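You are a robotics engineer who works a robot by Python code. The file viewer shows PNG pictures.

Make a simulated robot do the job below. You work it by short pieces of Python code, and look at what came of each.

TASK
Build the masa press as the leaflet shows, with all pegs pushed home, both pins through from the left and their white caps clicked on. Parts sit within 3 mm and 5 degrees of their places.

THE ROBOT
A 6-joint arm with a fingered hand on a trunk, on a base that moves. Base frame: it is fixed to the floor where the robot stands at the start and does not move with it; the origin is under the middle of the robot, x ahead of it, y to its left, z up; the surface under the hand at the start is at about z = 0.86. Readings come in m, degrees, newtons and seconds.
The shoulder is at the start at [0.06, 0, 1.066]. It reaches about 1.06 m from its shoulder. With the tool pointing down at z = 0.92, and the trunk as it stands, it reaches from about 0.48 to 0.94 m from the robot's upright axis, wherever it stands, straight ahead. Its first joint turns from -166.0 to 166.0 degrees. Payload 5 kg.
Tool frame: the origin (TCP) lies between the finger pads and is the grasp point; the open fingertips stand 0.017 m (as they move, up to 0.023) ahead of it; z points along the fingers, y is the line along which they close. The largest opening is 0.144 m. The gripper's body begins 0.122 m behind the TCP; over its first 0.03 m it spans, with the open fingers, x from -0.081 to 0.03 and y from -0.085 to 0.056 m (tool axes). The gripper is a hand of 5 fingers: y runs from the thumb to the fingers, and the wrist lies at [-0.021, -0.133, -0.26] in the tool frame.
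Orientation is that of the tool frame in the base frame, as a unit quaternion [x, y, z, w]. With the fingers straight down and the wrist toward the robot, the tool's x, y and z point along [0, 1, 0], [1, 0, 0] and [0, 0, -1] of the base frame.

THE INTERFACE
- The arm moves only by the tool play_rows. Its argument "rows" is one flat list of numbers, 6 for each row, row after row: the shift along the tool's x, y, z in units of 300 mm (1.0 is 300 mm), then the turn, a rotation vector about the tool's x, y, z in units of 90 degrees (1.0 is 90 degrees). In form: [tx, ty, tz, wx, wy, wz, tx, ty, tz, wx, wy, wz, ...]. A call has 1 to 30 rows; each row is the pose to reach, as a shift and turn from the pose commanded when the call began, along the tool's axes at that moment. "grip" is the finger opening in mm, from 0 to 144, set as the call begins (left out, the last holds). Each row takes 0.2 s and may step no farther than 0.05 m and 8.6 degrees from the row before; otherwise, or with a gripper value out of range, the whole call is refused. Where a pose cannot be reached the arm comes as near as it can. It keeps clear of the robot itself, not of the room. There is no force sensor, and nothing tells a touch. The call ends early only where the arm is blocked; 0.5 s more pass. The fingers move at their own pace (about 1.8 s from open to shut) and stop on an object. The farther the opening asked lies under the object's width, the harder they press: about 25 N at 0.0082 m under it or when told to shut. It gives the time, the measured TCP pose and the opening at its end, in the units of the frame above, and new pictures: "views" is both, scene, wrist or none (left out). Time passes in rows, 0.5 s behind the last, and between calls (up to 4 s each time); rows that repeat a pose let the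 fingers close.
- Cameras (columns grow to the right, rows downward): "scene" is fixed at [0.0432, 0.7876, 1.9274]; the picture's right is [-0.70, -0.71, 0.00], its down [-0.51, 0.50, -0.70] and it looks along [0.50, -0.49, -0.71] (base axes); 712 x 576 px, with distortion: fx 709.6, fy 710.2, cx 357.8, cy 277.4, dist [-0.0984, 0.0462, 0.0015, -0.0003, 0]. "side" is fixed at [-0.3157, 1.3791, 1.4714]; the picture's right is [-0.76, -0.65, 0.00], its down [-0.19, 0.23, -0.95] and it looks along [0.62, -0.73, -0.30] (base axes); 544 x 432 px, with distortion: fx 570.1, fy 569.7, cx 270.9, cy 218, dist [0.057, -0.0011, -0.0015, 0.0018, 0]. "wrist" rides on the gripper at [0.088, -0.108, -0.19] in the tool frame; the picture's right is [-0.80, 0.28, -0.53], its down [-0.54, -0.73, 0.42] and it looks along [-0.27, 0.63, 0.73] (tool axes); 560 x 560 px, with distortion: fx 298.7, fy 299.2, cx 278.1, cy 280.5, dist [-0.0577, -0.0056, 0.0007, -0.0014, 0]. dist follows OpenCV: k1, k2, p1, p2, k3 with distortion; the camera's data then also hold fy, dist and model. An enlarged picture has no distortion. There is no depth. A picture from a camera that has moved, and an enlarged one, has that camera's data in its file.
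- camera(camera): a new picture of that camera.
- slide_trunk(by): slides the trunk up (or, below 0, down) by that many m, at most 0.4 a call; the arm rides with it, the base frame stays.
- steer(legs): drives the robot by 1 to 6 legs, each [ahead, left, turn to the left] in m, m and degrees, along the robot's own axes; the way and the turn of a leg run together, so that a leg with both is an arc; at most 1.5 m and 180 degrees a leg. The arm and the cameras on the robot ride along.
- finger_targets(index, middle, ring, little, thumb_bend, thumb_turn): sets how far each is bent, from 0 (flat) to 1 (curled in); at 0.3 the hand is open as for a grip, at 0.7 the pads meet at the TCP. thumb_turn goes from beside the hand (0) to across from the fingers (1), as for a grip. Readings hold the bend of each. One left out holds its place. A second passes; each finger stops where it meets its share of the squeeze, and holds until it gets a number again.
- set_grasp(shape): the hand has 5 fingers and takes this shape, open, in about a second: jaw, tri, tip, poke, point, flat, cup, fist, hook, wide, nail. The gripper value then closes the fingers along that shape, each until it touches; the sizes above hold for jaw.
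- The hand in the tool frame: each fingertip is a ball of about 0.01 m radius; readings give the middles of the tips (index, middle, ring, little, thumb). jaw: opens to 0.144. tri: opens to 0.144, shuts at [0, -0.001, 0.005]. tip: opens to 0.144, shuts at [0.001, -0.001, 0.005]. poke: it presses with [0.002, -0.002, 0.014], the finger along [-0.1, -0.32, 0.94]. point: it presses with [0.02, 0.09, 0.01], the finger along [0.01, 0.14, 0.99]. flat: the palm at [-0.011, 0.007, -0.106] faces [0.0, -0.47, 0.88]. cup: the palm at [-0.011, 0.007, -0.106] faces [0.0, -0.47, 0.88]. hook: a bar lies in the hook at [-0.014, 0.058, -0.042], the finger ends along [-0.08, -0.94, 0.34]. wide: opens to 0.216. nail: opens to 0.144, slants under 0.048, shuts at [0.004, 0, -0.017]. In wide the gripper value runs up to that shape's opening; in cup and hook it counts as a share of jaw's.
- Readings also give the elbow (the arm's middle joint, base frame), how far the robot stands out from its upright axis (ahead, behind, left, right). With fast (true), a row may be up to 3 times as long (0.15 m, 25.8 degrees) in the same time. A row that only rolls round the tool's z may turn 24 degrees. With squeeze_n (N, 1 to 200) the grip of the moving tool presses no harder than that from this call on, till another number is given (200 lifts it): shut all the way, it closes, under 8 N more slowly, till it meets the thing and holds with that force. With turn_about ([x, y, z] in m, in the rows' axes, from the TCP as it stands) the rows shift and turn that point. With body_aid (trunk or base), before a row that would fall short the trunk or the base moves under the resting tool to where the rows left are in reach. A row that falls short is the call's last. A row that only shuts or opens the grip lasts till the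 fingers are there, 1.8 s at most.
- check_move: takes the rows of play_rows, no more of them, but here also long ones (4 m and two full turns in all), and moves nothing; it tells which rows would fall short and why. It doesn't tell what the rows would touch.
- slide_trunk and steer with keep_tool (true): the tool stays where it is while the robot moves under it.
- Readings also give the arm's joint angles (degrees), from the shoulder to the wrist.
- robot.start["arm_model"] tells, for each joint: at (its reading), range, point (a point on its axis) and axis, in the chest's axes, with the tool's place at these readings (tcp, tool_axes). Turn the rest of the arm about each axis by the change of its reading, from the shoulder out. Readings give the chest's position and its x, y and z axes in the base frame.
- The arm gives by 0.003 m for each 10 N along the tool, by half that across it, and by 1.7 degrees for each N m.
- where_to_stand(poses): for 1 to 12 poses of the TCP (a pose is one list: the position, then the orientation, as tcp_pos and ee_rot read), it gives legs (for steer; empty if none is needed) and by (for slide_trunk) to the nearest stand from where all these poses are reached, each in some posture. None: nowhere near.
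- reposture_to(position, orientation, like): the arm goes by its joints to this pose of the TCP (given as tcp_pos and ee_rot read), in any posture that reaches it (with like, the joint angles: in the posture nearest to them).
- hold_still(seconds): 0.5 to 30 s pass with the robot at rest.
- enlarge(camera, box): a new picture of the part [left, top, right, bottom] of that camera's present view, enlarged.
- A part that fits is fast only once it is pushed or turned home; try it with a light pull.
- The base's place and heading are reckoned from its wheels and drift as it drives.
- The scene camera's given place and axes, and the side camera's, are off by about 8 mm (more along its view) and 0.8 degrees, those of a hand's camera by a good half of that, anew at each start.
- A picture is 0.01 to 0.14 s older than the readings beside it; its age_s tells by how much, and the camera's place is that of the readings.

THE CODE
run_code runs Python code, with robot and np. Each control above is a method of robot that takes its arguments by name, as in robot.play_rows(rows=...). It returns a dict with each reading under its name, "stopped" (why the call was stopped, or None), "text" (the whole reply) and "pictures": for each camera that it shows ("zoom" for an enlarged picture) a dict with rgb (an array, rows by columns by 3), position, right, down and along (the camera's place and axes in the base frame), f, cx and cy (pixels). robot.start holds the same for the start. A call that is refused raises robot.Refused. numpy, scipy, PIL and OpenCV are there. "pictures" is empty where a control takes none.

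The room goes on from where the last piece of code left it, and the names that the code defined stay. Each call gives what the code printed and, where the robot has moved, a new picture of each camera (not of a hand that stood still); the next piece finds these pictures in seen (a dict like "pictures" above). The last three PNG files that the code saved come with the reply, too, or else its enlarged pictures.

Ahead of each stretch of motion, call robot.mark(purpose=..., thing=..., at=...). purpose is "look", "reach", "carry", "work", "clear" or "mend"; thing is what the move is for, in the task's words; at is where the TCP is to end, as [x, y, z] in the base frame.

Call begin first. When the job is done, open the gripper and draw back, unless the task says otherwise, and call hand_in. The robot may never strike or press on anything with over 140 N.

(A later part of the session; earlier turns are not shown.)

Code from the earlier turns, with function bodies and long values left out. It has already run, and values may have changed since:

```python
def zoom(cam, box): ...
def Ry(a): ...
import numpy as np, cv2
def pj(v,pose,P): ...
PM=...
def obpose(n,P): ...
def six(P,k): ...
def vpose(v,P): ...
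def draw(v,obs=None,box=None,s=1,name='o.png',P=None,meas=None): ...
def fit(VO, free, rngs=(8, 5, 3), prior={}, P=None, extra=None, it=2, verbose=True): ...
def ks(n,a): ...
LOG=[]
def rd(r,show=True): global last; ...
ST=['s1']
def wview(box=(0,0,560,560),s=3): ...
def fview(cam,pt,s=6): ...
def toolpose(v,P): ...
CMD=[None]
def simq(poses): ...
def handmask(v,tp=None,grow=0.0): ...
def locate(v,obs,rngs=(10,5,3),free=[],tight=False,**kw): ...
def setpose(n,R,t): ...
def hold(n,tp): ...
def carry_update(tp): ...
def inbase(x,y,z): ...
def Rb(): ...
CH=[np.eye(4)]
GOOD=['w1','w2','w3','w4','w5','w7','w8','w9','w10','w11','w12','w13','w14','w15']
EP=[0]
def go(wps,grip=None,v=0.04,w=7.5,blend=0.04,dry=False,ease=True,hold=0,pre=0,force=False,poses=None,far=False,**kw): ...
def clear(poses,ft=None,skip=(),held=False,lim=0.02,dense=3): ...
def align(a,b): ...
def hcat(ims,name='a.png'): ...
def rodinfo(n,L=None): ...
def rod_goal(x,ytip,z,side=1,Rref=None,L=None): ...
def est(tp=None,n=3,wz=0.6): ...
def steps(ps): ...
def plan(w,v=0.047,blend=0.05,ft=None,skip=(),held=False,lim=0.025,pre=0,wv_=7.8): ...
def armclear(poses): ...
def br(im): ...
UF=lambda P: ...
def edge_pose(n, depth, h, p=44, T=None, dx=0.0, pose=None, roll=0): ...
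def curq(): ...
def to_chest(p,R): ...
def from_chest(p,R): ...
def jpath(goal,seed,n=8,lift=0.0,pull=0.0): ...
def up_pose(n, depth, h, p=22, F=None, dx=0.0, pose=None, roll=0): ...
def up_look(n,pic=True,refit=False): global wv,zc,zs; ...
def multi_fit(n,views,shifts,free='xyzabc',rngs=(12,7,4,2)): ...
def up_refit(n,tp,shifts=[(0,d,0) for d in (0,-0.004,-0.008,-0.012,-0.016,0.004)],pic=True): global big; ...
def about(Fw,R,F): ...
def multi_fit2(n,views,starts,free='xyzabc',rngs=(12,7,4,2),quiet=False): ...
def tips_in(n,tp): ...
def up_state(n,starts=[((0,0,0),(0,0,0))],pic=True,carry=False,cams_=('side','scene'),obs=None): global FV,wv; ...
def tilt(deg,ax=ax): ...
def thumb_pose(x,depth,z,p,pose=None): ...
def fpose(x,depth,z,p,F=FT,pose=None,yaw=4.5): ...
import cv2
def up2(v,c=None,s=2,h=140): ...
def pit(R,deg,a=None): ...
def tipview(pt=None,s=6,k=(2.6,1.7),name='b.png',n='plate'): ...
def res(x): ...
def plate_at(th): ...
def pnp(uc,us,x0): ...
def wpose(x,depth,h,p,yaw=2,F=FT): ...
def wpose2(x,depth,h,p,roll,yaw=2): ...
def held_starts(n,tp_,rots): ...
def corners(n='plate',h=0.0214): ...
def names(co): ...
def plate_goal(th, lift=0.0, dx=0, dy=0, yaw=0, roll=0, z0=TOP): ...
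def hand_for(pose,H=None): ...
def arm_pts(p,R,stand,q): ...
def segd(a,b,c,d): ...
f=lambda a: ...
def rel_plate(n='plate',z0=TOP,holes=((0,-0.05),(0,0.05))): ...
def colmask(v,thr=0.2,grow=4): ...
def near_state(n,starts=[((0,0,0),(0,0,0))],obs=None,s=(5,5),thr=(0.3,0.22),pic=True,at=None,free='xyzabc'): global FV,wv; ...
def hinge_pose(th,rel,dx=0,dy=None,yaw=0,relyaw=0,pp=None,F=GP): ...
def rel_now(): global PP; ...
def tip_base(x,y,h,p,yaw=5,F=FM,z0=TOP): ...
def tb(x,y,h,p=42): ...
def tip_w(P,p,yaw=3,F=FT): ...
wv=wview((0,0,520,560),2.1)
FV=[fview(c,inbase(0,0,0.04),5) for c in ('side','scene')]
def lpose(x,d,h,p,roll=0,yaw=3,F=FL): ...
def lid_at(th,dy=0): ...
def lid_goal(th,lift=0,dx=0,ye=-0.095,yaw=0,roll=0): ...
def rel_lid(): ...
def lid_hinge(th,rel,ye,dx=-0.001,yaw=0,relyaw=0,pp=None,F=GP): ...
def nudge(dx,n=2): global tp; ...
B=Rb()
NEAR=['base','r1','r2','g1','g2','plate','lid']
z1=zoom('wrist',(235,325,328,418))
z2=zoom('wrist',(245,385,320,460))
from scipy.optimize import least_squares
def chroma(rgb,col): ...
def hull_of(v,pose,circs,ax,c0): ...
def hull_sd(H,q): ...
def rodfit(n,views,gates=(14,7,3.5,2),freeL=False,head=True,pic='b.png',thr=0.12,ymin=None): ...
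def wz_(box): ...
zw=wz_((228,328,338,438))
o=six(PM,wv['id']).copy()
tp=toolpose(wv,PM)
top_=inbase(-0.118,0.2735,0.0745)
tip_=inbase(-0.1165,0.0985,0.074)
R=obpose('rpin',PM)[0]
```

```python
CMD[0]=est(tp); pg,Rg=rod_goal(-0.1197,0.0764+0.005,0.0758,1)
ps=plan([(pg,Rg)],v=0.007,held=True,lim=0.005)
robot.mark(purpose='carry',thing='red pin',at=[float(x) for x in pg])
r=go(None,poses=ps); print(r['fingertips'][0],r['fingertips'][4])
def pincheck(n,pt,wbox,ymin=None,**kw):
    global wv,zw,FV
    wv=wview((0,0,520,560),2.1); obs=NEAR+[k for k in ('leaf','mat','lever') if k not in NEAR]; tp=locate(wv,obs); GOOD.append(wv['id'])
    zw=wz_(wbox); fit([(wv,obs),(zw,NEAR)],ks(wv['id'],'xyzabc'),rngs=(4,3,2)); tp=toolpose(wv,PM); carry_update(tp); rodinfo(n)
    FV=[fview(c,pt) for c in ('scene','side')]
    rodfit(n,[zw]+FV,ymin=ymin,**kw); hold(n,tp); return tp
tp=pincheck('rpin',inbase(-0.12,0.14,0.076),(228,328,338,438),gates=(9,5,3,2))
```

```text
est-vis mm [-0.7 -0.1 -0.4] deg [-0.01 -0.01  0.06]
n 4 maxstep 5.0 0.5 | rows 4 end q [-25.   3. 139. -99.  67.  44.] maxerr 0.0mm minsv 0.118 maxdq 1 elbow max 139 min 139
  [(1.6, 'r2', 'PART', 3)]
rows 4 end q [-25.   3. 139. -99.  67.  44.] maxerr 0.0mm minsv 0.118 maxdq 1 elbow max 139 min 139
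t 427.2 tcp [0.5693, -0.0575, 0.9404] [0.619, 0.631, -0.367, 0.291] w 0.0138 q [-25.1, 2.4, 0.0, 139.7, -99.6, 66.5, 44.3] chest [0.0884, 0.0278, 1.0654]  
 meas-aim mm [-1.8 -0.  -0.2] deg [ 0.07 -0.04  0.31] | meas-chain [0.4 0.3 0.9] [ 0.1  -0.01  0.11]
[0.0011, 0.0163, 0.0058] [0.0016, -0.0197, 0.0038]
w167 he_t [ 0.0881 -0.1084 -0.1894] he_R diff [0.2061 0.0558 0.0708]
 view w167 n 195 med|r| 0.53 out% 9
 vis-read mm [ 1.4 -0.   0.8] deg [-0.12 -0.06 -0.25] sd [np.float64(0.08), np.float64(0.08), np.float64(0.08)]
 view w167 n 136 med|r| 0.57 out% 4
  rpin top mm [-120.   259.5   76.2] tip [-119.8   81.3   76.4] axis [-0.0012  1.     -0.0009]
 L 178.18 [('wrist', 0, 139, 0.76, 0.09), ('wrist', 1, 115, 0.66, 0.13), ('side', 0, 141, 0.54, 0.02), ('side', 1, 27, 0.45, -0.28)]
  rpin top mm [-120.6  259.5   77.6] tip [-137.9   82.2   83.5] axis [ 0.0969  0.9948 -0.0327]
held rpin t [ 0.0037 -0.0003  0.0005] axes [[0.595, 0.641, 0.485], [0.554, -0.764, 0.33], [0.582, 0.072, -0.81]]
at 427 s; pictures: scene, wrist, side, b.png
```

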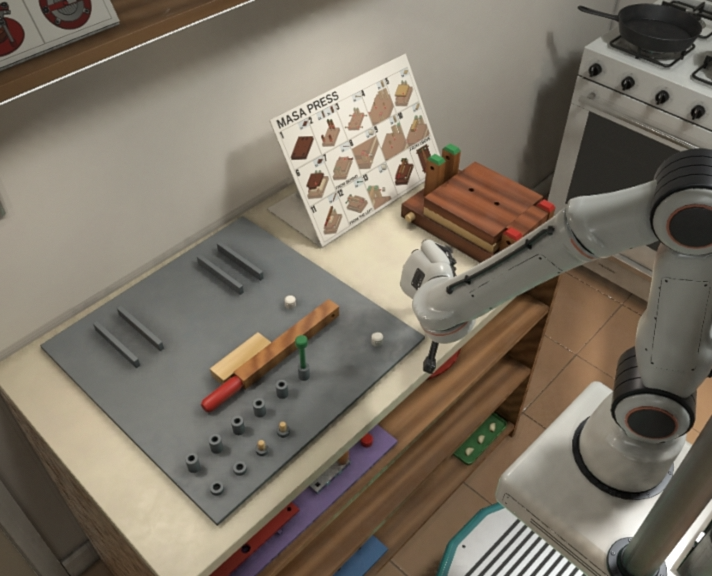

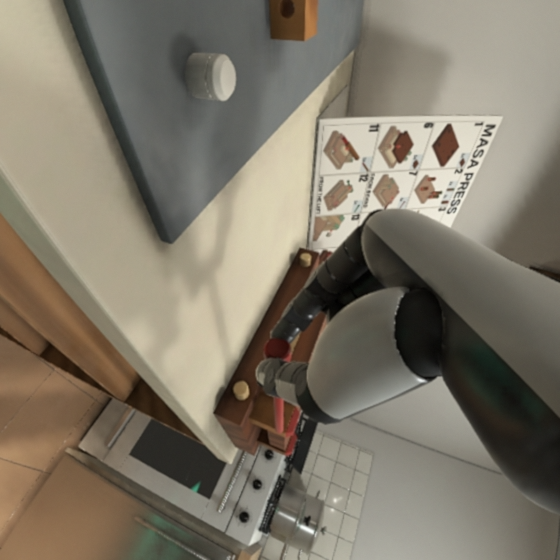

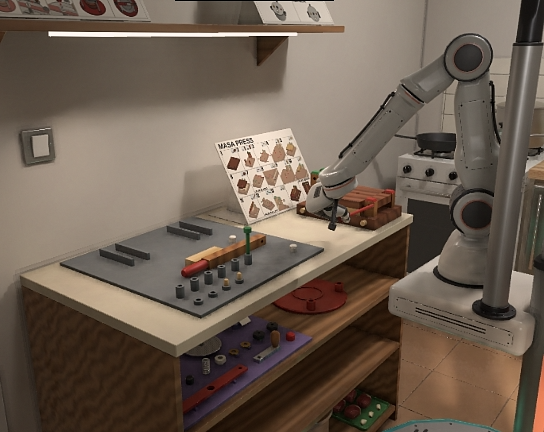

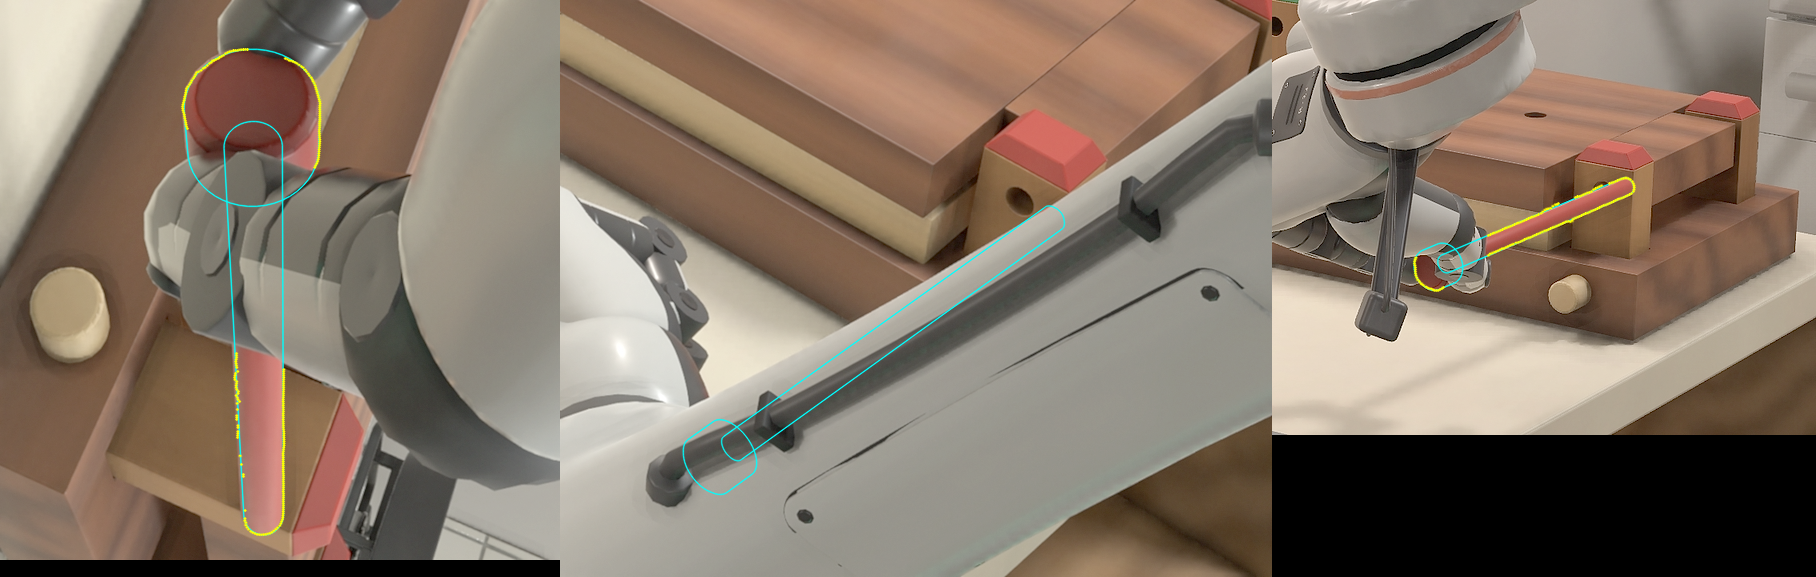

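```python
for l in LOG:
    if l.get('shape')=='tip' and 0.005<l['width']<0.024: print(l['clock'],l['width'],l['fingertips'][0],l['fingertips'][4],l['bend'])
```

```text
77.5 0.0123 [0.0013, 0.0166, 0.0059] [0.0002, -0.016, 0.0041] [0.66, 0.98, 0.99, 1.0, 0.67, 1.0]
82.6 0.0121 [0.003, 0.0164, 0.0062] [0.0021, -0.0165, 0.0048] [0.66, 1.0, 1.0, 1.0, 0.67, 1.0]
84.0 0.0122 [0.003, 0.0164, 0.0062] [0.0018, -0.0154, 0.0047] [0.66, 1.0, 1.0, 1.0, 0.67, 1.0]
85.7 0.0122 [0.003, 0.0164, 0.0062] [0.0018, -0.0154, 0.0047] [0.66, 1.0, 1.0, 1.0, 0.67, 1.0]
88.0 0.0125 [0.003, 0.0164, 0.0062] [0.003, -0.0155, 0.0045] [0.66, 1.0, 1.0, 1.0, 0.67, 1.0]
97.0 0.0142 [0.0011, 0.014, 0.005] [0.0017, -0.0188, 0.0037] [0.67, 0.97, 0.99, 1.0, 0.65, 1.0]
98.7 0.0142 [0.0015, 0.0165, 0.0066] [0.0012, -0.0185, 0.0042] [0.66, 1.0, 1.0, 1.0, 0.66, 1.0]
99.6 0.0135 [0.0014, 0.015, 0.0058] [0.0012, -0.0185, 0.0042] [0.66, 1.0, 1.0, 1.0, 0.66, 1.0]
100.9 0.0129 [0.0024, 0.0145, 0.0058] [0.0024, -0.0175, 0.0046] [0.66, 1.0, 1.0, 1.0, 0.66, 1.0]
110.2 0.0136 [0.0013, 0.0167, 0.006] [-0.0001, -0.0161, 0.0045] [0.66, 0.98, 1.0, 1.0, 0.67, 1.0]
115.6 0.0132 [0.0013, 0.0167, 0.006] [0.0006, -0.0163, 0.0038] [0.66, 1.0, 1.0, 1.0, 0.67, 1.0]
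117.6 0.0132 [0.0013, 0.0167, 0.006] [0.0006, -0.0163, 0.0038] [0.66, 1.0, 1.0, 1.0, 0.67, 1.0]
119.3 0.0132 [0.0013, 0.0167, 0.006] [0.0006, -0.0163, 0.0038] [0.66, 1.0, 1.0, 1.0, 0.67, 1.0]
121.3 0.0131 [0.0009, 0.0162, 0.0058] [0.001, -0.0172, 0.0043] [0.66, 1.0, 1.0, 1.0, 0.67, 1.0]
122.2 0.0201 [0.0018, 0.019, 0.0055] [0.0013, -0.0208, 0.0044] [0.64, 1.0, 1.0, 1.0, 0.65, 1.0]
123.5 0.0151 [0.0009, 0.0159, 0.0056] [0.0, -0.017, 0.0031] [0.67, 0.97, 0.99, 1.0, 0.66, 1.0]
124.5 0.0156 [0.0009, 0.0159, 0.0056] [0.0011, -0.0165, 0.0044] [0.67, 1.0, 1.0, 1.0, 0.66, 1.0]
137.2 0.0124 [0.0011, 0.0137, 0.006] [0.0001, -0.0188, 0.004] [0.67, 0.98, 0.99, 1.0, 0.65, 1.0]
143.5 0.0123 [0.0011, 0.0137, 0.006] [0.0001, -0.0188, 0.004] [0.67, 1.0, 1.0, 1.0, 0.65, 1.0]
145.3 0.0123 [0.0011, 0.0137, 0.006] [0.0001, -0.0188, 0.004] [0.67, 1.0, 1.0, 1.0, 0.65, 1.0]
147.1 0.0123 [0.0011, 0.0137, 0.006] [0.0001, -0.0188, 0.004] [0.67, 1.0, 1.0, 1.0, 0.65, 1.0]
149.7 0.0123 [0.0011, 0.0137, 0.006] [0.0001, -0.0188, 0.004] [0.67, 1.0, 1.0, 1.0, 0.65, 1.0]
150.5 0.0122 [0.0011, 0.0137, 0.006] [0.0, -0.0174, 0.0041] [0.67, 1.0, 1.0, 1.0, 0.65, 1.0]
153.6 0.0149 [0.001, 0.0142, 0.0052] [0.0006, -0.0194, 0.0042] [0.67, 0.95, 0.96, 0.98, 0.65, 1.0]
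154.7 0.0123 [0.001, 0.0146, 0.0055] [0.0002, -0.0184, 0.0042] [0.67, 1.0, 1.0, 1.0, 0.66, 1.0]
156.3 0.0123 [0.001, 0.0146, 0.0055] [0.0002, -0.0184, 0.0042] [0.67, 1.0, 1.0, 1.0, 0.66, 1.0]
157.1 0.0124 [0.001, 0.0146, 0.0055] [0.0002, -0.0184, 0.0042] [0.67, 1.0, 1.0, 1.0, 0.66, 1.0]
169.1 0.0126 [0.0003, 0.0139, 0.0052] [0.0003, -0.019, 0.0039] [0.67, 0.97, 0.99, 1.0, 0.65, 1.0]
176.2 0.0104 [0.0003, 0.0139, 0.0052] [0.0007, -0.0183, 0.0036] [0.67, 1.0, 1.0, 1.0, 0.66, 1.0]
178.9 0.0103 [0.0003, 0.0139, 0.0052] [0.0007, -0.0183, 0.0036] [0.67, 1.0, 1.0, 1.0, 0.66, 1.0]
198.8 0.0105 [0.0007, 0.013, 0.0049] [0.0, -0.0128, 0.0045] [0.68, 1.0, 1.0, 1.0, 0.68, 1.0]
205.3 0.0104 [0.0007, 0.013, 0.0049] [-0.0006, -0.0134, 0.0035] [0.68, 1.0, 1.0, 1.0, 0.68, 1.0]
206.8 0.0107 [0.0007, 0.013, 0.0049] [-0.0006, -0.0134, 0.0035] [0.68, 1.0, 1.0, 1.0, 0.68, 1.0]
209.5 0.0206 [-0.0005, 0.0222, 0.0063] [0.0, -0.0223, 0.0038] [0.62, 0.93, 0.95, 0.96, 0.64, 1.0]
220.2 0.0094 [0.0018, 0.0123, 0.0047] [0.0001, -0.0153, 0.0035] [0.69, 0.99, 1.0, 1.0, 0.67, 1.0]
226.3 0.009 [0.0018, 0.0123, 0.0047] [0.0001, -0.0153, 0.0035] [0.69, 1.0, 1.0, 1.0, 0.67, 1.0]
227.4 0.009 [0.0019, 0.0108, 0.0053] [0.0001, -0.0153, 0.0035] [0.69, 1.0, 1.0, 1.0, 0.67, 1.0]
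228.5 0.0079 [0.0026, 0.0121, 0.0049] [0.0001, -0.0153, 0.0035] [0.69, 1.0, 1.0, 1.0, 0.67, 1.0]
231.2 0.0213 [0.0005, 0.021, 0.006] [-0.0001, -0.022, 0.0041] [0.63, 0.95, 0.96, 0.97, 0.64, 1.0]
407.9 0.0233 [-0.0004, 0.0359, 0.0059] [-0.0001, -0.0084, 0.0046] [0.55, 0.93, 0.95, 0.96, 0.73, 1.0]
420.7 0.0169 [0.0011, 0.017, 0.0057] [0.0002, -0.0212, 0.0043] [0.65, 0.93, 0.95, 0.96, 0.64, 1.0]
425.3 0.0146 [0.0067, 0.0163, 0.0063] [-0.0013, -0.0179, 0.0038] [0.66, 1.0, 1.0, 1.0, 0.65, 1.0]
427.2 0.0138 [0.0011, 0.0163, 0.0058] [0.0016, -0.0197, 0.0038] [0.66, 1.0, 1.0, 1.0, 0.65, 1.0]
at 427 s; pictures: none, as the robot has not moved
```

```python
CMD[0]=est(tp); pg,Rg=rod_goal(-0.1197,0.0764+0.006,0.0758,1)
ps=plan([(pg,Rg)],v=0.007,held=True,lim=0.005,wv_=2.0)
robot.mark(purpose='carry',thing='red pin',at=[float(x) for x in pg])
r=go(None,poses=ps,squeeze_n=18); print(r['fingertips'][0],r['fingertips'][4])
tp=pincheck('rpin',inbase(-0.12,0.14,0.076),(228,328,338,438),gates=(9,5,3,2))
```

```text
est-vis mm [-0.1  0.  -0.3] deg [ 0.02  0.05 -0.01]
n 5 maxstep 1.0 1.7 | rows 5 end q [ -24.   -1.  143. -102.   60.   46.] maxerr 0.0mm minsv 0.104 maxdq 2 elbow max 143 min 140
  [(2.3, 'r2', 'PART', 1)]
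rows 5 end q [ -24.   -1.  143. -102.   60.   46.] maxerr 0.0mm minsv 0.104 maxdq 2 elbow max 143 min 140
t 428.7 tcp [0.57, -0.0558, 0.9394] [0.593, 0.665, -0.343, 0.298] w 0.0153 q [-23.6, -1.6, 0.0, 143.2, -101.3, 59.7, 45.6] chest [0.0883, 0.0278, 1.0655]  
 meas-aim mm [-1.9  0.7  0.2] deg [0.03 0.07 0.07] | meas-chain [-0.1  0.9  1.4] [ 0.04  0.03 -0.08]
[0.0011, 0.0163, 0.0058] [0.0023, -0.0186, 0.0028]
w168 he_t [ 0.0879 -0.1074 -0.1896] he_R diff [ 0.0026  0.1047 -0.0903]
 view w168 n 228 med|r| 0.53 out% 7
 vis-read mm [ 1.5 -0.3  0.6] deg [-0.05  0.04 -0.2 ] sd [np.float64(0.09), np.float64(0.09), np.float64(0.08)]
 view w168 n 155 med|r| 0.79 out% 3
  rpin top mm [-120.2  261.    76.6] tip [-120.6   82.8   76.6] axis [ 0.0023  1.     -0.    ]
 L 178.18 [('wrist', 0, 112, 0.85, 0.4), ('wrist', 1, 117, 0.73, -0.13), ('scene', 0, 161, 0.74, 0.2), ('side', 0, 114, 0.57, -0.03), ('side', 1, 12, 0.51, -0.59)]
  rpin top mm [-120.1  261.9   76.4] tip [-128.2   83.9   75.4] axis [0.0456 0.9989 0.0053]
held rpin t [ 0.0045 -0.0002 -0.0002] axes [[0.584, 0.639, 0.501], [0.577, -0.761, 0.298], [0.571, 0.115, -0.813]]
at 429 s; pictures: scene, wrist, side, b.png
```

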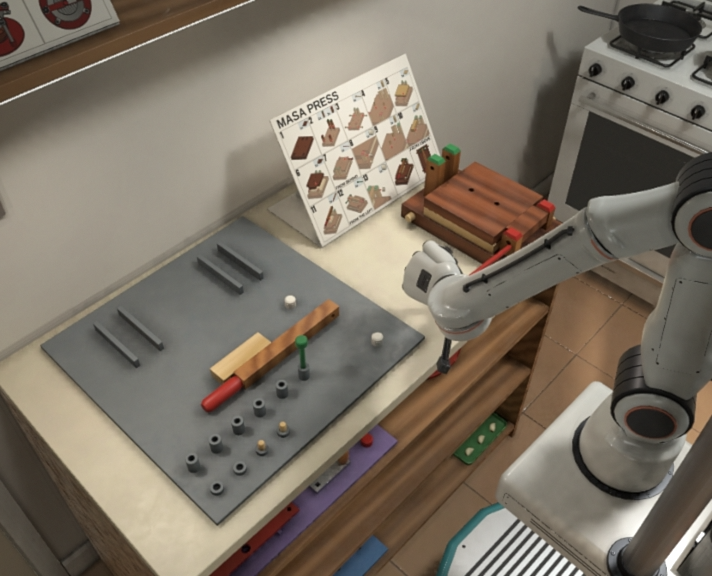

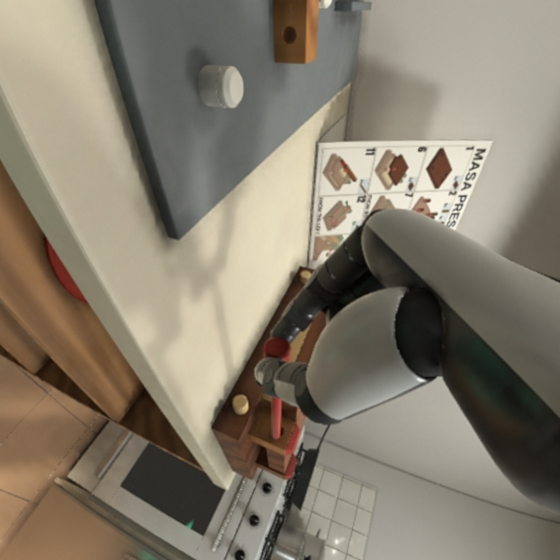

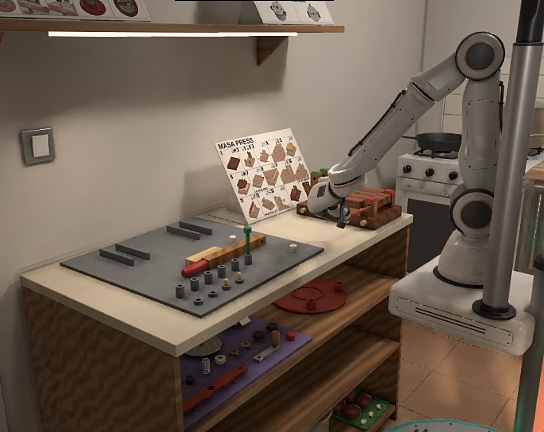

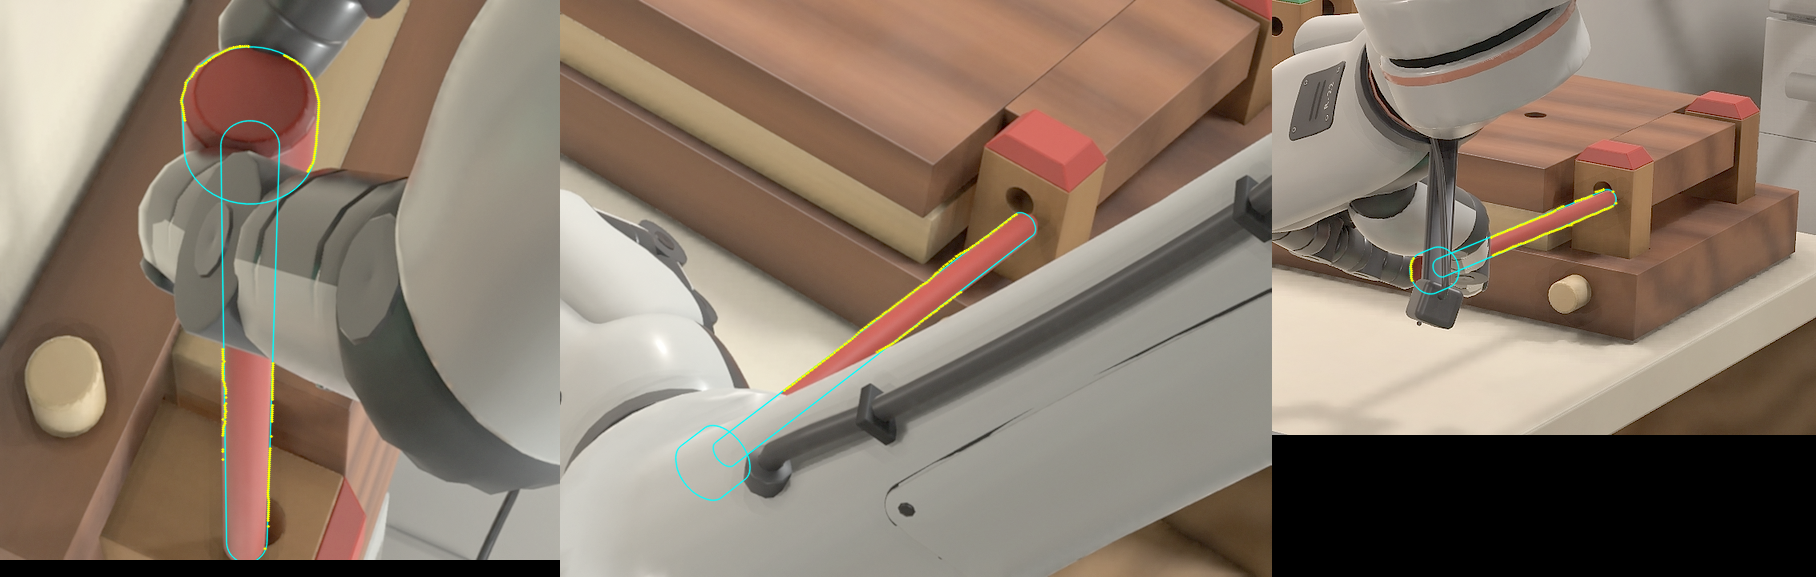

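```python
r=rd(robot.hold_still(seconds=1.0)); LOG[-1].update(chain=CH[0].copy(),st=ST[0],ep=EP[0]); print(r['fingertips'][0],r['fingertips'][4])
tp=pincheck('rpin',inbase(-0.12,0.14,0.076),(222,332,338,448),gates=(9,5,3,2))
```

```text
t 429.7 tcp [0.5701, -0.0558, 0.9395] [0.593, 0.665, -0.343, 0.298] w 0.0153 q [-23.6, -1.6, 0.0, 143.2, -101.3, 59.7, 45.6] chest [0.0884, 0.0278, 1.0655]  
[0.0011, 0.0163, 0.0058] [0.0023, -0.0186, 0.0028]
w169 he_t [ 0.0878 -0.1073 -0.1897] he_R diff [ 0.0046  0.1237 -0.0618]
 view w169 n 232 med|r| 0.57 out% 8
 vis-read mm [ 1.5 -0.3  0.6] deg [-0.02  0.03 -0.22] sd [np.float64(0.08), np.float64(0.09), np.float64(0.08)]
 view w169 n 174 med|r| 0.7 out% 2
  rpin top mm [-120.   261.9   76.5] tip [-128.2   83.9   75.5] axis [0.0458 0.9989 0.0057]
 L 178.19 [('wrist', 0, 124, 1.0, 0.37), ('wrist', 1, 113, 0.72, -0.02), ('scene', 0, 196, 0.7, 0.36), ('side', 0, 123, 0.51, -0.15), ('side', 1, 13, 0.5, -0.44)]
  rpin top mm [-119.6  261.1   76.4] tip [-127.3   83.    75.8] axis [0.0432 0.9991 0.0032]
held rpin t [0.004  0.0002 0.0006] axes [[0.583, 0.639, 0.501], [0.575, -0.761, 0.301], [0.574, 0.112, -0.811]]
at 430 s; pictures: scene, wrist, side, b.png
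```

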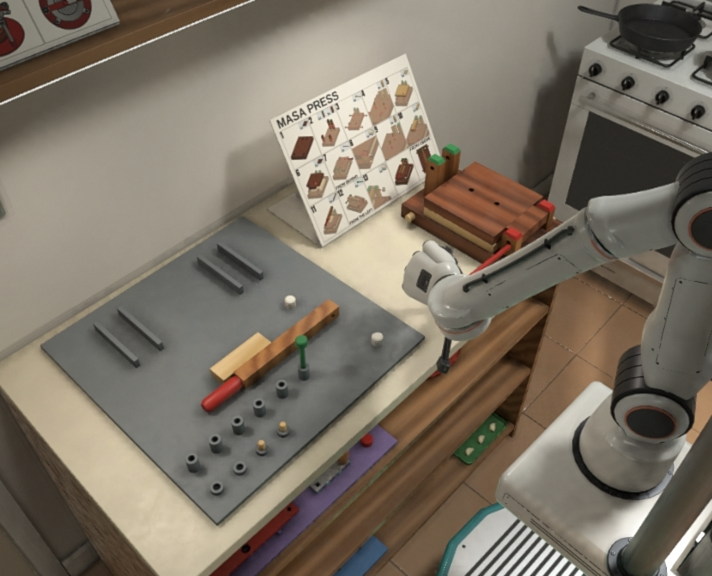

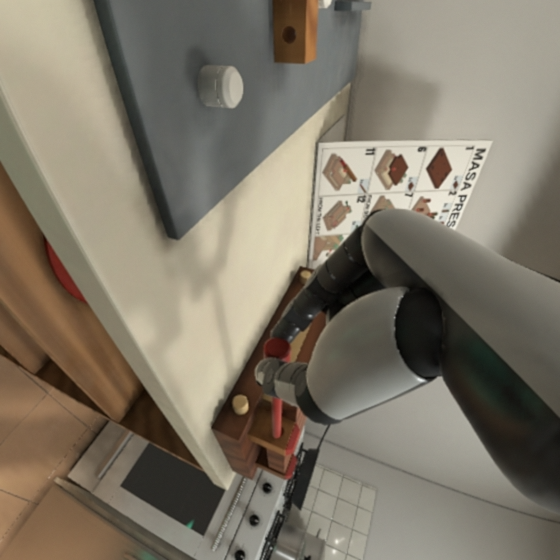

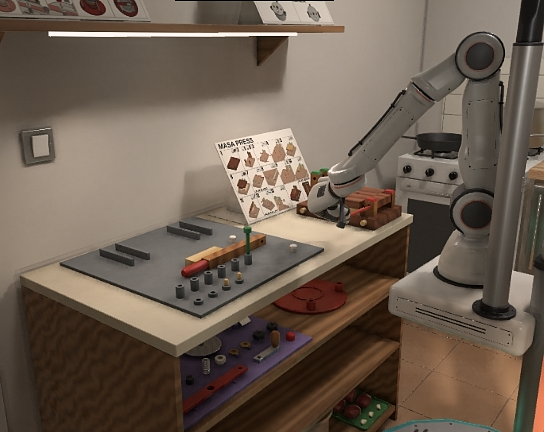

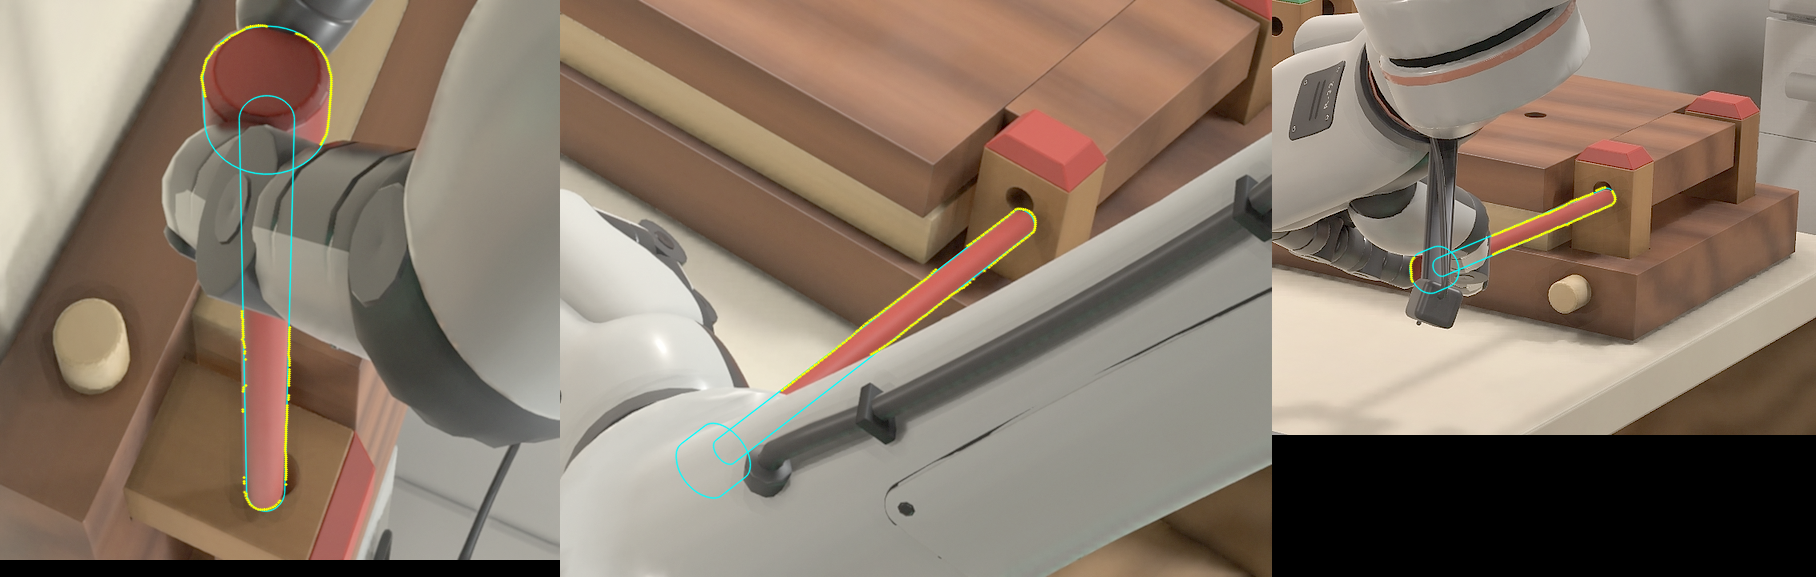

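```python
CMD[0]=est(tp); pg,Rg=rod_goal(-0.1198,0.0764+0.0045,0.0757,1)
pe,Re=rod_goal(-0.1198,0.0764+0.0131-PM['rpL'],0.0757,1)
ps=plan([(pg,Rg),(pe,Re)],v=0.01,blend=0.001,lim=0.012); print(armclear(ps)); print([ (j['range']) for j in robot.start['arm_model']['joints']] if 'joints' in robot.start['arm_model'] else robot.start['arm_model'].keys())
ps=plan([(pg,Rg)],v=0.007,held=True,lim=0.005,wv_=1.5)
robot.mark(purpose='carry',thing='red pin',at=[float(x) for x in pg])
r=go(None,poses=ps); print(r['fingertips'][0],r['fingertips'][4])
tp=pincheck('rpin',inbase(-0.12,0.14,0.076),(222,332,338,448),gates=(7,5,3,2))
```

```text
est-vis mm [-0.1 -0.1 -0.4] deg [-0.02 -0.04  0.07]
n 19 maxstep 10.0 2.4 | rows 19 end q [  10.   -5.  147. -129.   35.   61.] maxerr 7.7mm minsv 0.058 maxdq 2 elbow max 147 min 145
  [(-6.5, 'lid', 'indextip', 18), (-4.3, 'rpin', 'thumbtip', 18), (-3.3, 'r2', 'thumbtip', 18), (2.0, 'plate', 'indextip', 17)]
{}
dict_keys(['at', 'range', 'point', 'axis', 'slides', 'tcp', 'tool_axes'])
n 4 maxstep 1.0 0.8 | rows 4 end q [ -23.   -3.  145. -103.   58.   46.] maxerr 0.0mm minsv 0.099 maxdq 1 elbow max 145 min 143
  [(1.1, 'r2', 'PART', 3)]
rows 4 end q [ -23.   -3.  145. -103.   58.   46.] maxerr 0.0mm minsv 0.099 maxdq 1 elbow max 145 min 143
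t 430.7 tcp [0.5709, -0.0571, 0.9381] [0.58, 0.676, -0.339, 0.304] w 0.0153 q [-23.0, -2.6, 0.0, 144.5, -102.9, 57.7, 46.3] chest [0.0884, 0.0278, 1.0655]  
 meas-aim mm [-0.6  1.1 -1.3] deg [ 0.07  0.17 -0.16] | meas-chain [ 0.8  1.2 -0. ] [ 0.07  0.19 -0.35]
[0.0011, 0.0163, 0.0058] [0.0023, -0.0186, 0.0028]
w170 he_t [ 0.087  -0.1087 -0.1896] he_R diff [ 0.0255  0.1477 -0.0501]
 view w170 n 241 med|r| 0.55 out% 7
 vis-read mm [ 1.2 -0.5  1.2] deg [-0.03 -0.   -0.22] sd [np.float64(0.08), np.float64(0.1), np.float64(0.07)]
 view w170 n 171 med|r| 0.73 out% 2
  rpin top mm [-119.2  259.6   75.6] tip [-120.3   81.4   75.4] axis [0.0064 1.     0.0011]
 L 178.19 [('wrist', 0, 142, 0.78, 0.76), ('wrist', 1, 113, 0.74, 0.05), ('scene', 0, 221, 0.72, 0.38), ('side', 0, 106, 0.45, -0.05), ('side', 1, 23, 0.56, -0.13)]
  rpin top mm [-119.   259.4   75.5] tip [-120.4   81.2   75.3] axis [0.0081 1.     0.0013]
held rpin t [0.0039 0.0003 0.0008] axes [[0.583, 0.639, 0.502], [0.576, -0.761, 0.3], [0.573, 0.114, -0.811]]
at 431 s; pictures: scene, wrist, side, b.png
```

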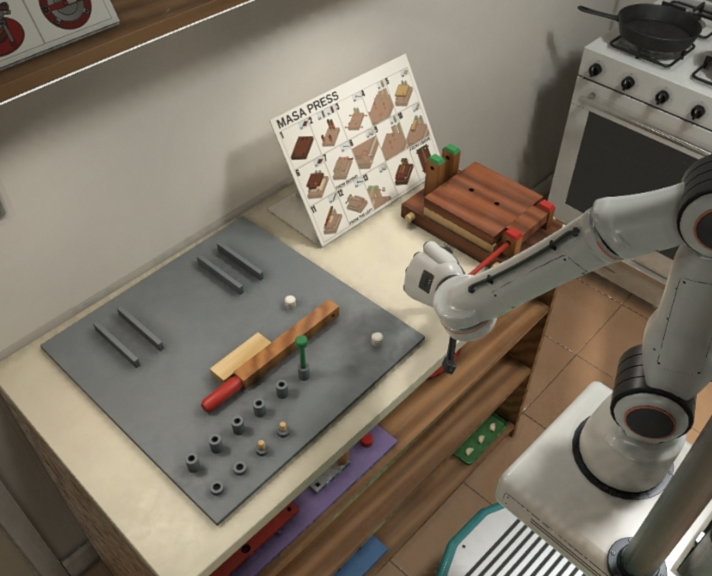

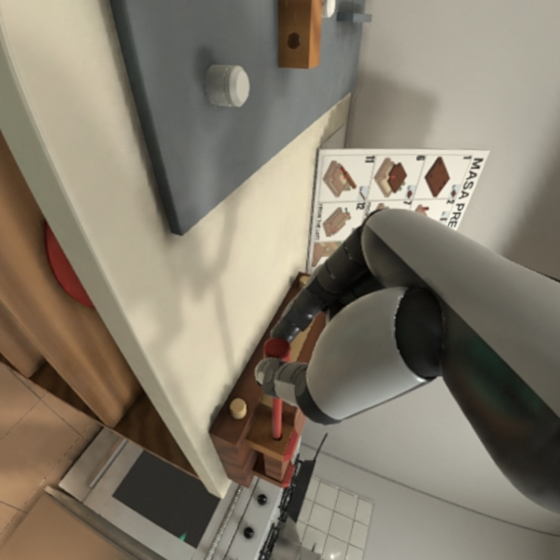

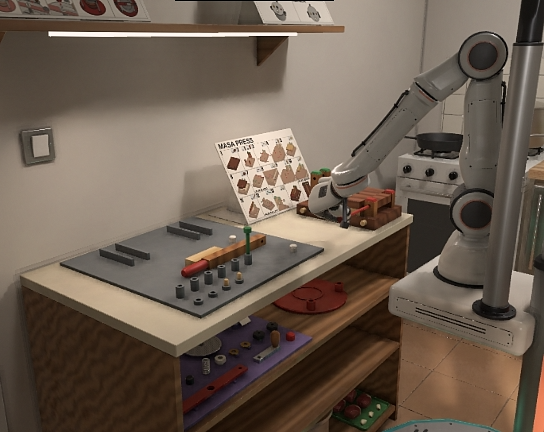

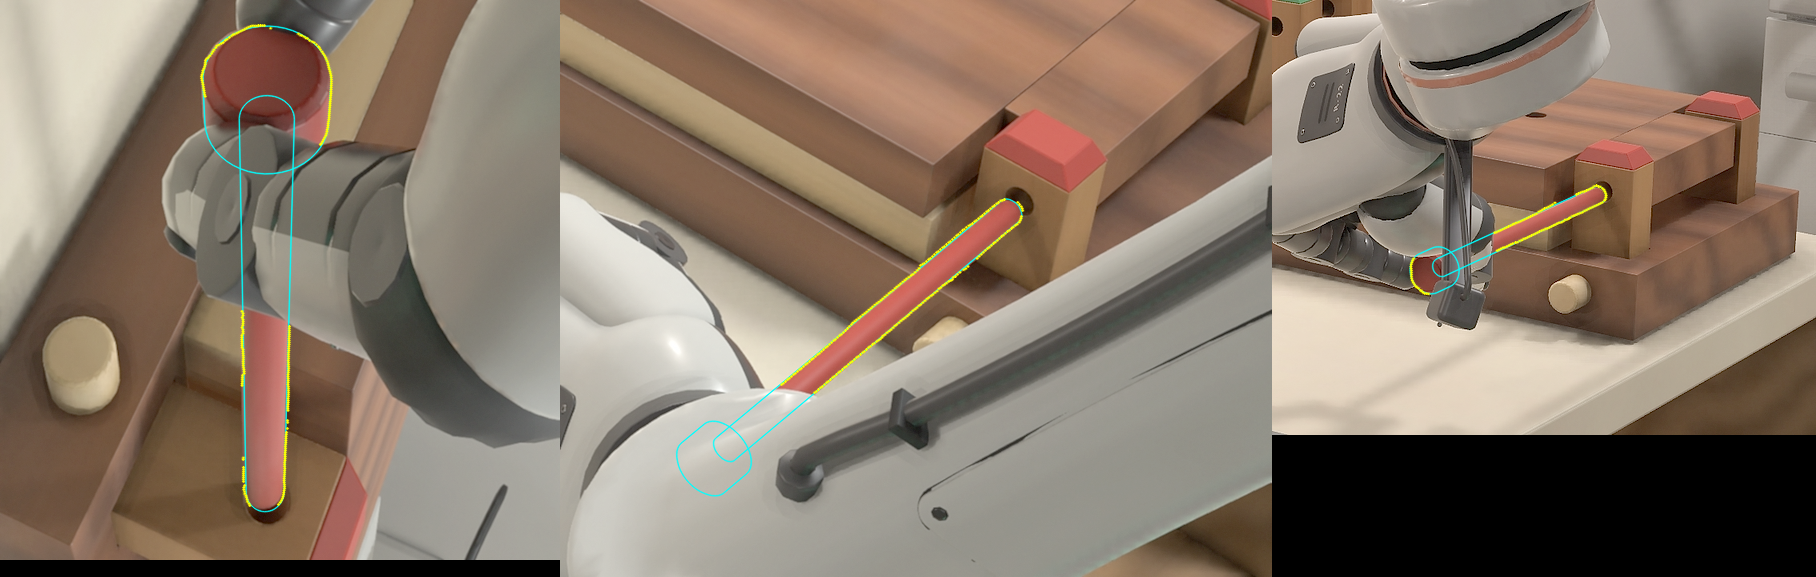

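```python
CMD[0]=est(tp); R0,p0=CMD[0]
def pin_at(ytip,roll=0,x=-0.1198,z=0.0757):
    return rod_goal(x,ytip,z,1,B@Ry(roll)@B.T@RP0)
RP0=R0.copy()
ps=[pin_at(y,rl) for y,rl in [(0.079,0),(0.076,0),(0.073,0),(0.069,0),(0.064,0.3),(0.059,0.6),(0.055,0.9),(0.052,1.1),(0.049,1.3),(0.045,1.5)]]
print(simq(ps)[0],steps(ps))
robot.mark(purpose='work',thing='red pin: through the left post into the tab',at=[float(x) for x in ps[-1][0]])
r=go(None,poses=ps); print(r['fingertips'][0],r['fingertips'][4])
tp=pincheck('rpin',inbase(-0.12,0.12,0.076),(222,332,338,448),gates=(7,5,3,2),ymin=0.082)
```

```text
est-vis mm [-0.5 -0.3  0.1] deg [-0.03 -0.08  0.2 ]
rows 10 end q [ -16.   -4.  145. -105.   52.   45.] maxerr 0.0mm minsv 0.090 maxdq 1 elbow max 145 min 145 (array([2., 3., 3., 4., 5., 5., 4., 3., 3., 4.]), array([0.3, 0. , 0. , 0. , 0.3, 0.3, 0.3, 0.2, 0.2, 0.2]))
rows 10 end q [ -16.   -4.  145. -105.   52.   45.] maxerr 0.0mm minsv 0.090 maxdq 1 elbow max 145 min 145
t 433.1 tcp [0.5707, -0.0932, 0.9373] [0.571, 0.682, -0.344, 0.3] w 0.0151 q [-16.0, -4.4, 0.0, 145.9, -105.5, 51.9, 45.7] chest [0.0883, 0.0277, 1.0655]  
 meas-aim mm [-0.2  0.6 -2.2] deg [-0.11 -0.23  0.52] | meas-chain [ 1.2  1.  -0.8] [-0.09 -0.12  0.15]
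[0.0011, 0.0163, 0.0058] [0.0004, -0.019, 0.0034]
w171 he_t [ 0.0858 -0.1086 -0.1905] he_R diff [ 0.1239  0.2496 -0.1139]
 view w171 n 214 med|r| 0.61 out% 4
 vis-read mm [ 0.1 -1.8  1.9] deg [ 0.02  0.12 -0.23] sd [np.float64(0.08), np.float64(0.1), np.float64(0.07)]
 view w171 n 160 med|r| 0.66 out% 4
  rpin top mm [-120.   221.8   75.3] tip [-119.    43.7   75.6] axis [-0.0053  1.     -0.0016]
 L 178.18 [('wrist', 0, 43, 0.3, 1.38), ('wrist', 1, 112, 0.64, 0.05), ('scene', 0, 108, 0.38, 0.75), ('side', 0, 44, 0.78, -0.01), ('side', 1, 29, 0.42, 0.06)]
  rpin top mm [-119.5  221.2   75.4] tip [-118.7   43.1   75.1] axis [-0.0044  1.      0.0015]
held rpin t [0.0034 0.0008 0.0013] axes [[0.584, 0.639, 0.5], [0.577, -0.76, 0.298], [0.571, 0.114, -0.813]]
at 433 s; pictures: scene, wrist, side, b.png
```

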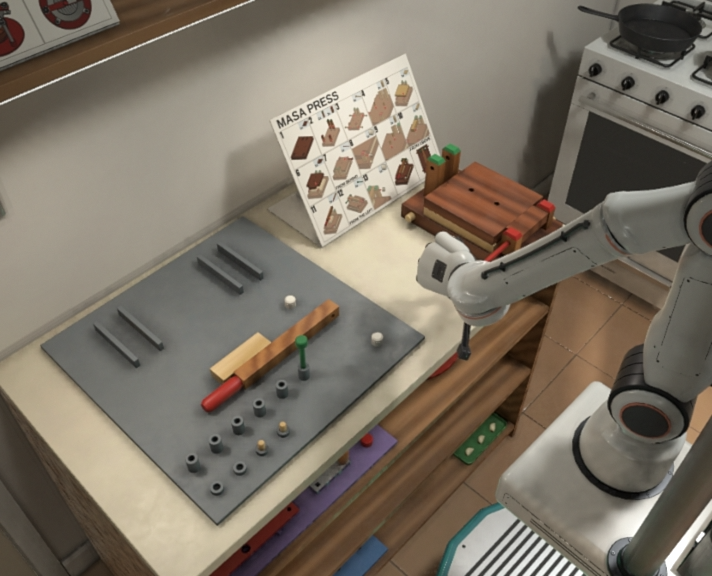

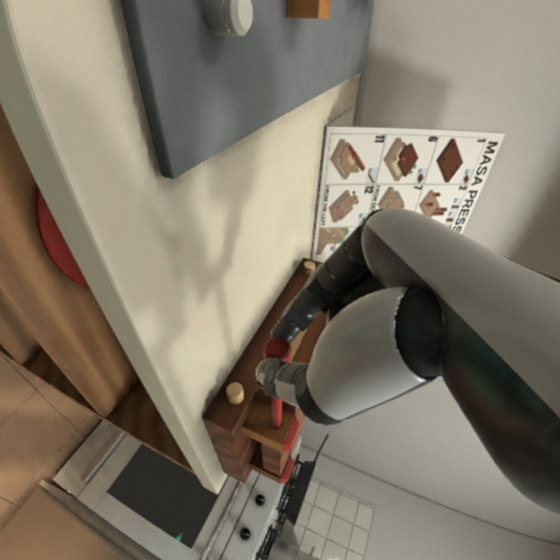

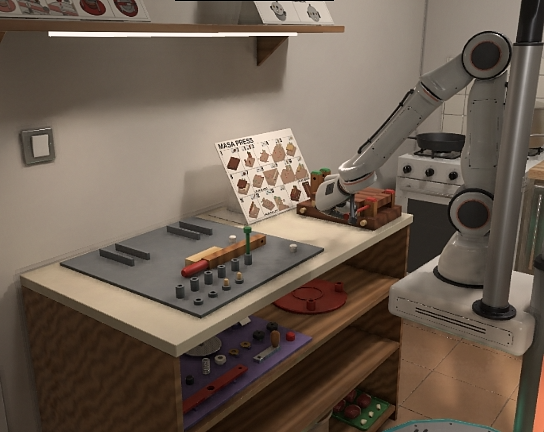

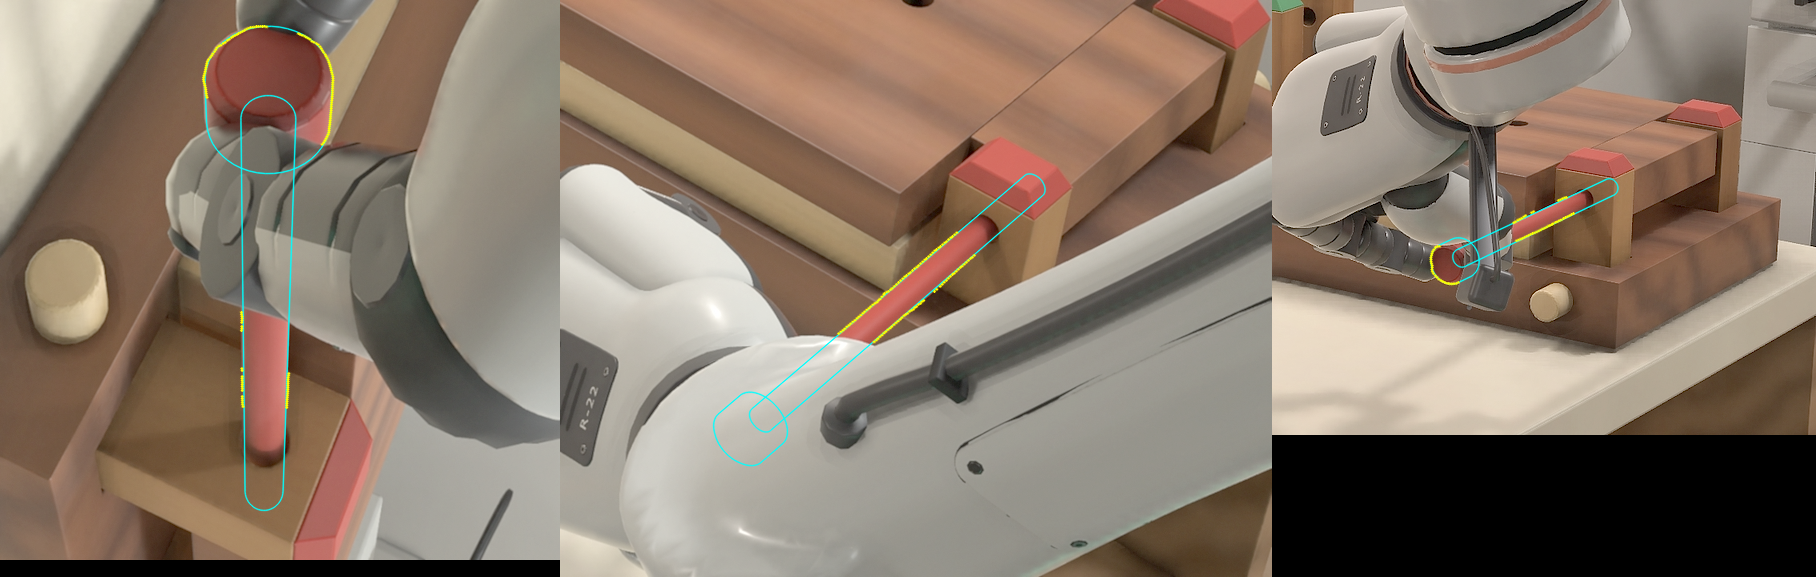

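```python
CMD[0]=est(tp); R0,p0=CMD[0]
ys=[0.038,0.029,0.018,0.006,-0.006,-0.018,-0.029,-0.038,-0.045,-0.049,-0.052,-0.055,-0.058,-0.061]
ps=[pin_at(y,1.5+3.0*min(1,(0.043-y)/0.08),x=-0.1197) for y in ys]
print(simq(ps)[0],steps(ps),clear(ps,skip=('rpin',),lim=0.012))
robot.mark(purpose='work',thing='red pin: through the tab into the right post',at=[float(x) for x in ps[-1][0]])
r=go(None,poses=ps); print(r['fingertips'][0],r['fingertips'][4])
tp=pincheck('rpin',inbase(-0.12,0.06,0.076),(222,332,338,448),gates=(7,5,3,2),ymin=0.082)
```

```text
est-vis mm [-0.   0.7  0.1] deg [ 0.06  0.06 -0.15]
rows 14 end q [   4.   -5.  145. -113.   37.   45.] maxerr 0.0mm minsv 0.063 maxdq 2 elbow max 146 min 145 (array([ 6.,  9., 11., 12., 12., 12., 11.,  9.,  7.,  4.,  3.,  3.,  3.,  3.]), array([0.3, 0.3, 0.4, 0.5, 0.4, 0.4, 0.4, 0.3, 0. , 0. , 0. , 0. , 0. , 0. ])) [(11.2, 'lid', 'indextip', 13)]
rows 14 end q [   4.   -5.  145. -113.   37.   45.] maxerr 0.0mm minsv 0.063 maxdq 2 elbow max 146 min 145
t 436.4 tcp [0.5685, -0.1987, 0.9393] [0.564, 0.688, -0.361, 0.279] w 0.0154 q [3.9, -4.7, 0.0, 144.8, -112.7, 36.6, 45.3] chest [0.088, 0.0287, 1.0647]  
 meas-aim mm [-1.   0.5  0. ] deg [ 0.08  0.02 -0.01] | meas-chain [0.3 0.2 1. ] [ 0.05  0.06 -0.21]
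[0.0011, 0.0163, 0.0058] [0.0004, -0.019, 0.0034]
w172 he_t [ 0.0863 -0.1071 -0.1877] he_R diff [ 0.1644  0.1809 -0.0307]
 view w172 n 174 med|r| 0.53 out% 5
 vis-read mm [ 0.6 -0.6  0.5] deg [ 0.04  0.1  -0.26] sd [np.float64(0.07), np.float64(0.19), np.float64(0.1)]
 view w172 n 114 med|r| 0.39 out% 6
  rpin top mm [-119.9  116.5   75.9] tip [-120.6  -61.7   75.6] axis [0.0036 1.     0.0015]
 L 178.18 [('wrist', 1, 123, 0.62, 0.07), ('side', 1, 34, 0.62, 0.81)]
  rpin top mm [-123.4  121.7   77.8] tip [-122.8  -56.5   76.6] axis [-0.0029  1.      0.0062]
held rpin t [ 0.0056 -0.0023 -0.004 ] axes [[0.588, 0.64, 0.494], [0.575, -0.761, 0.301], [0.568, 0.107, -0.816]]
at 436 s; pictures: scene, wrist, side, b.png
```

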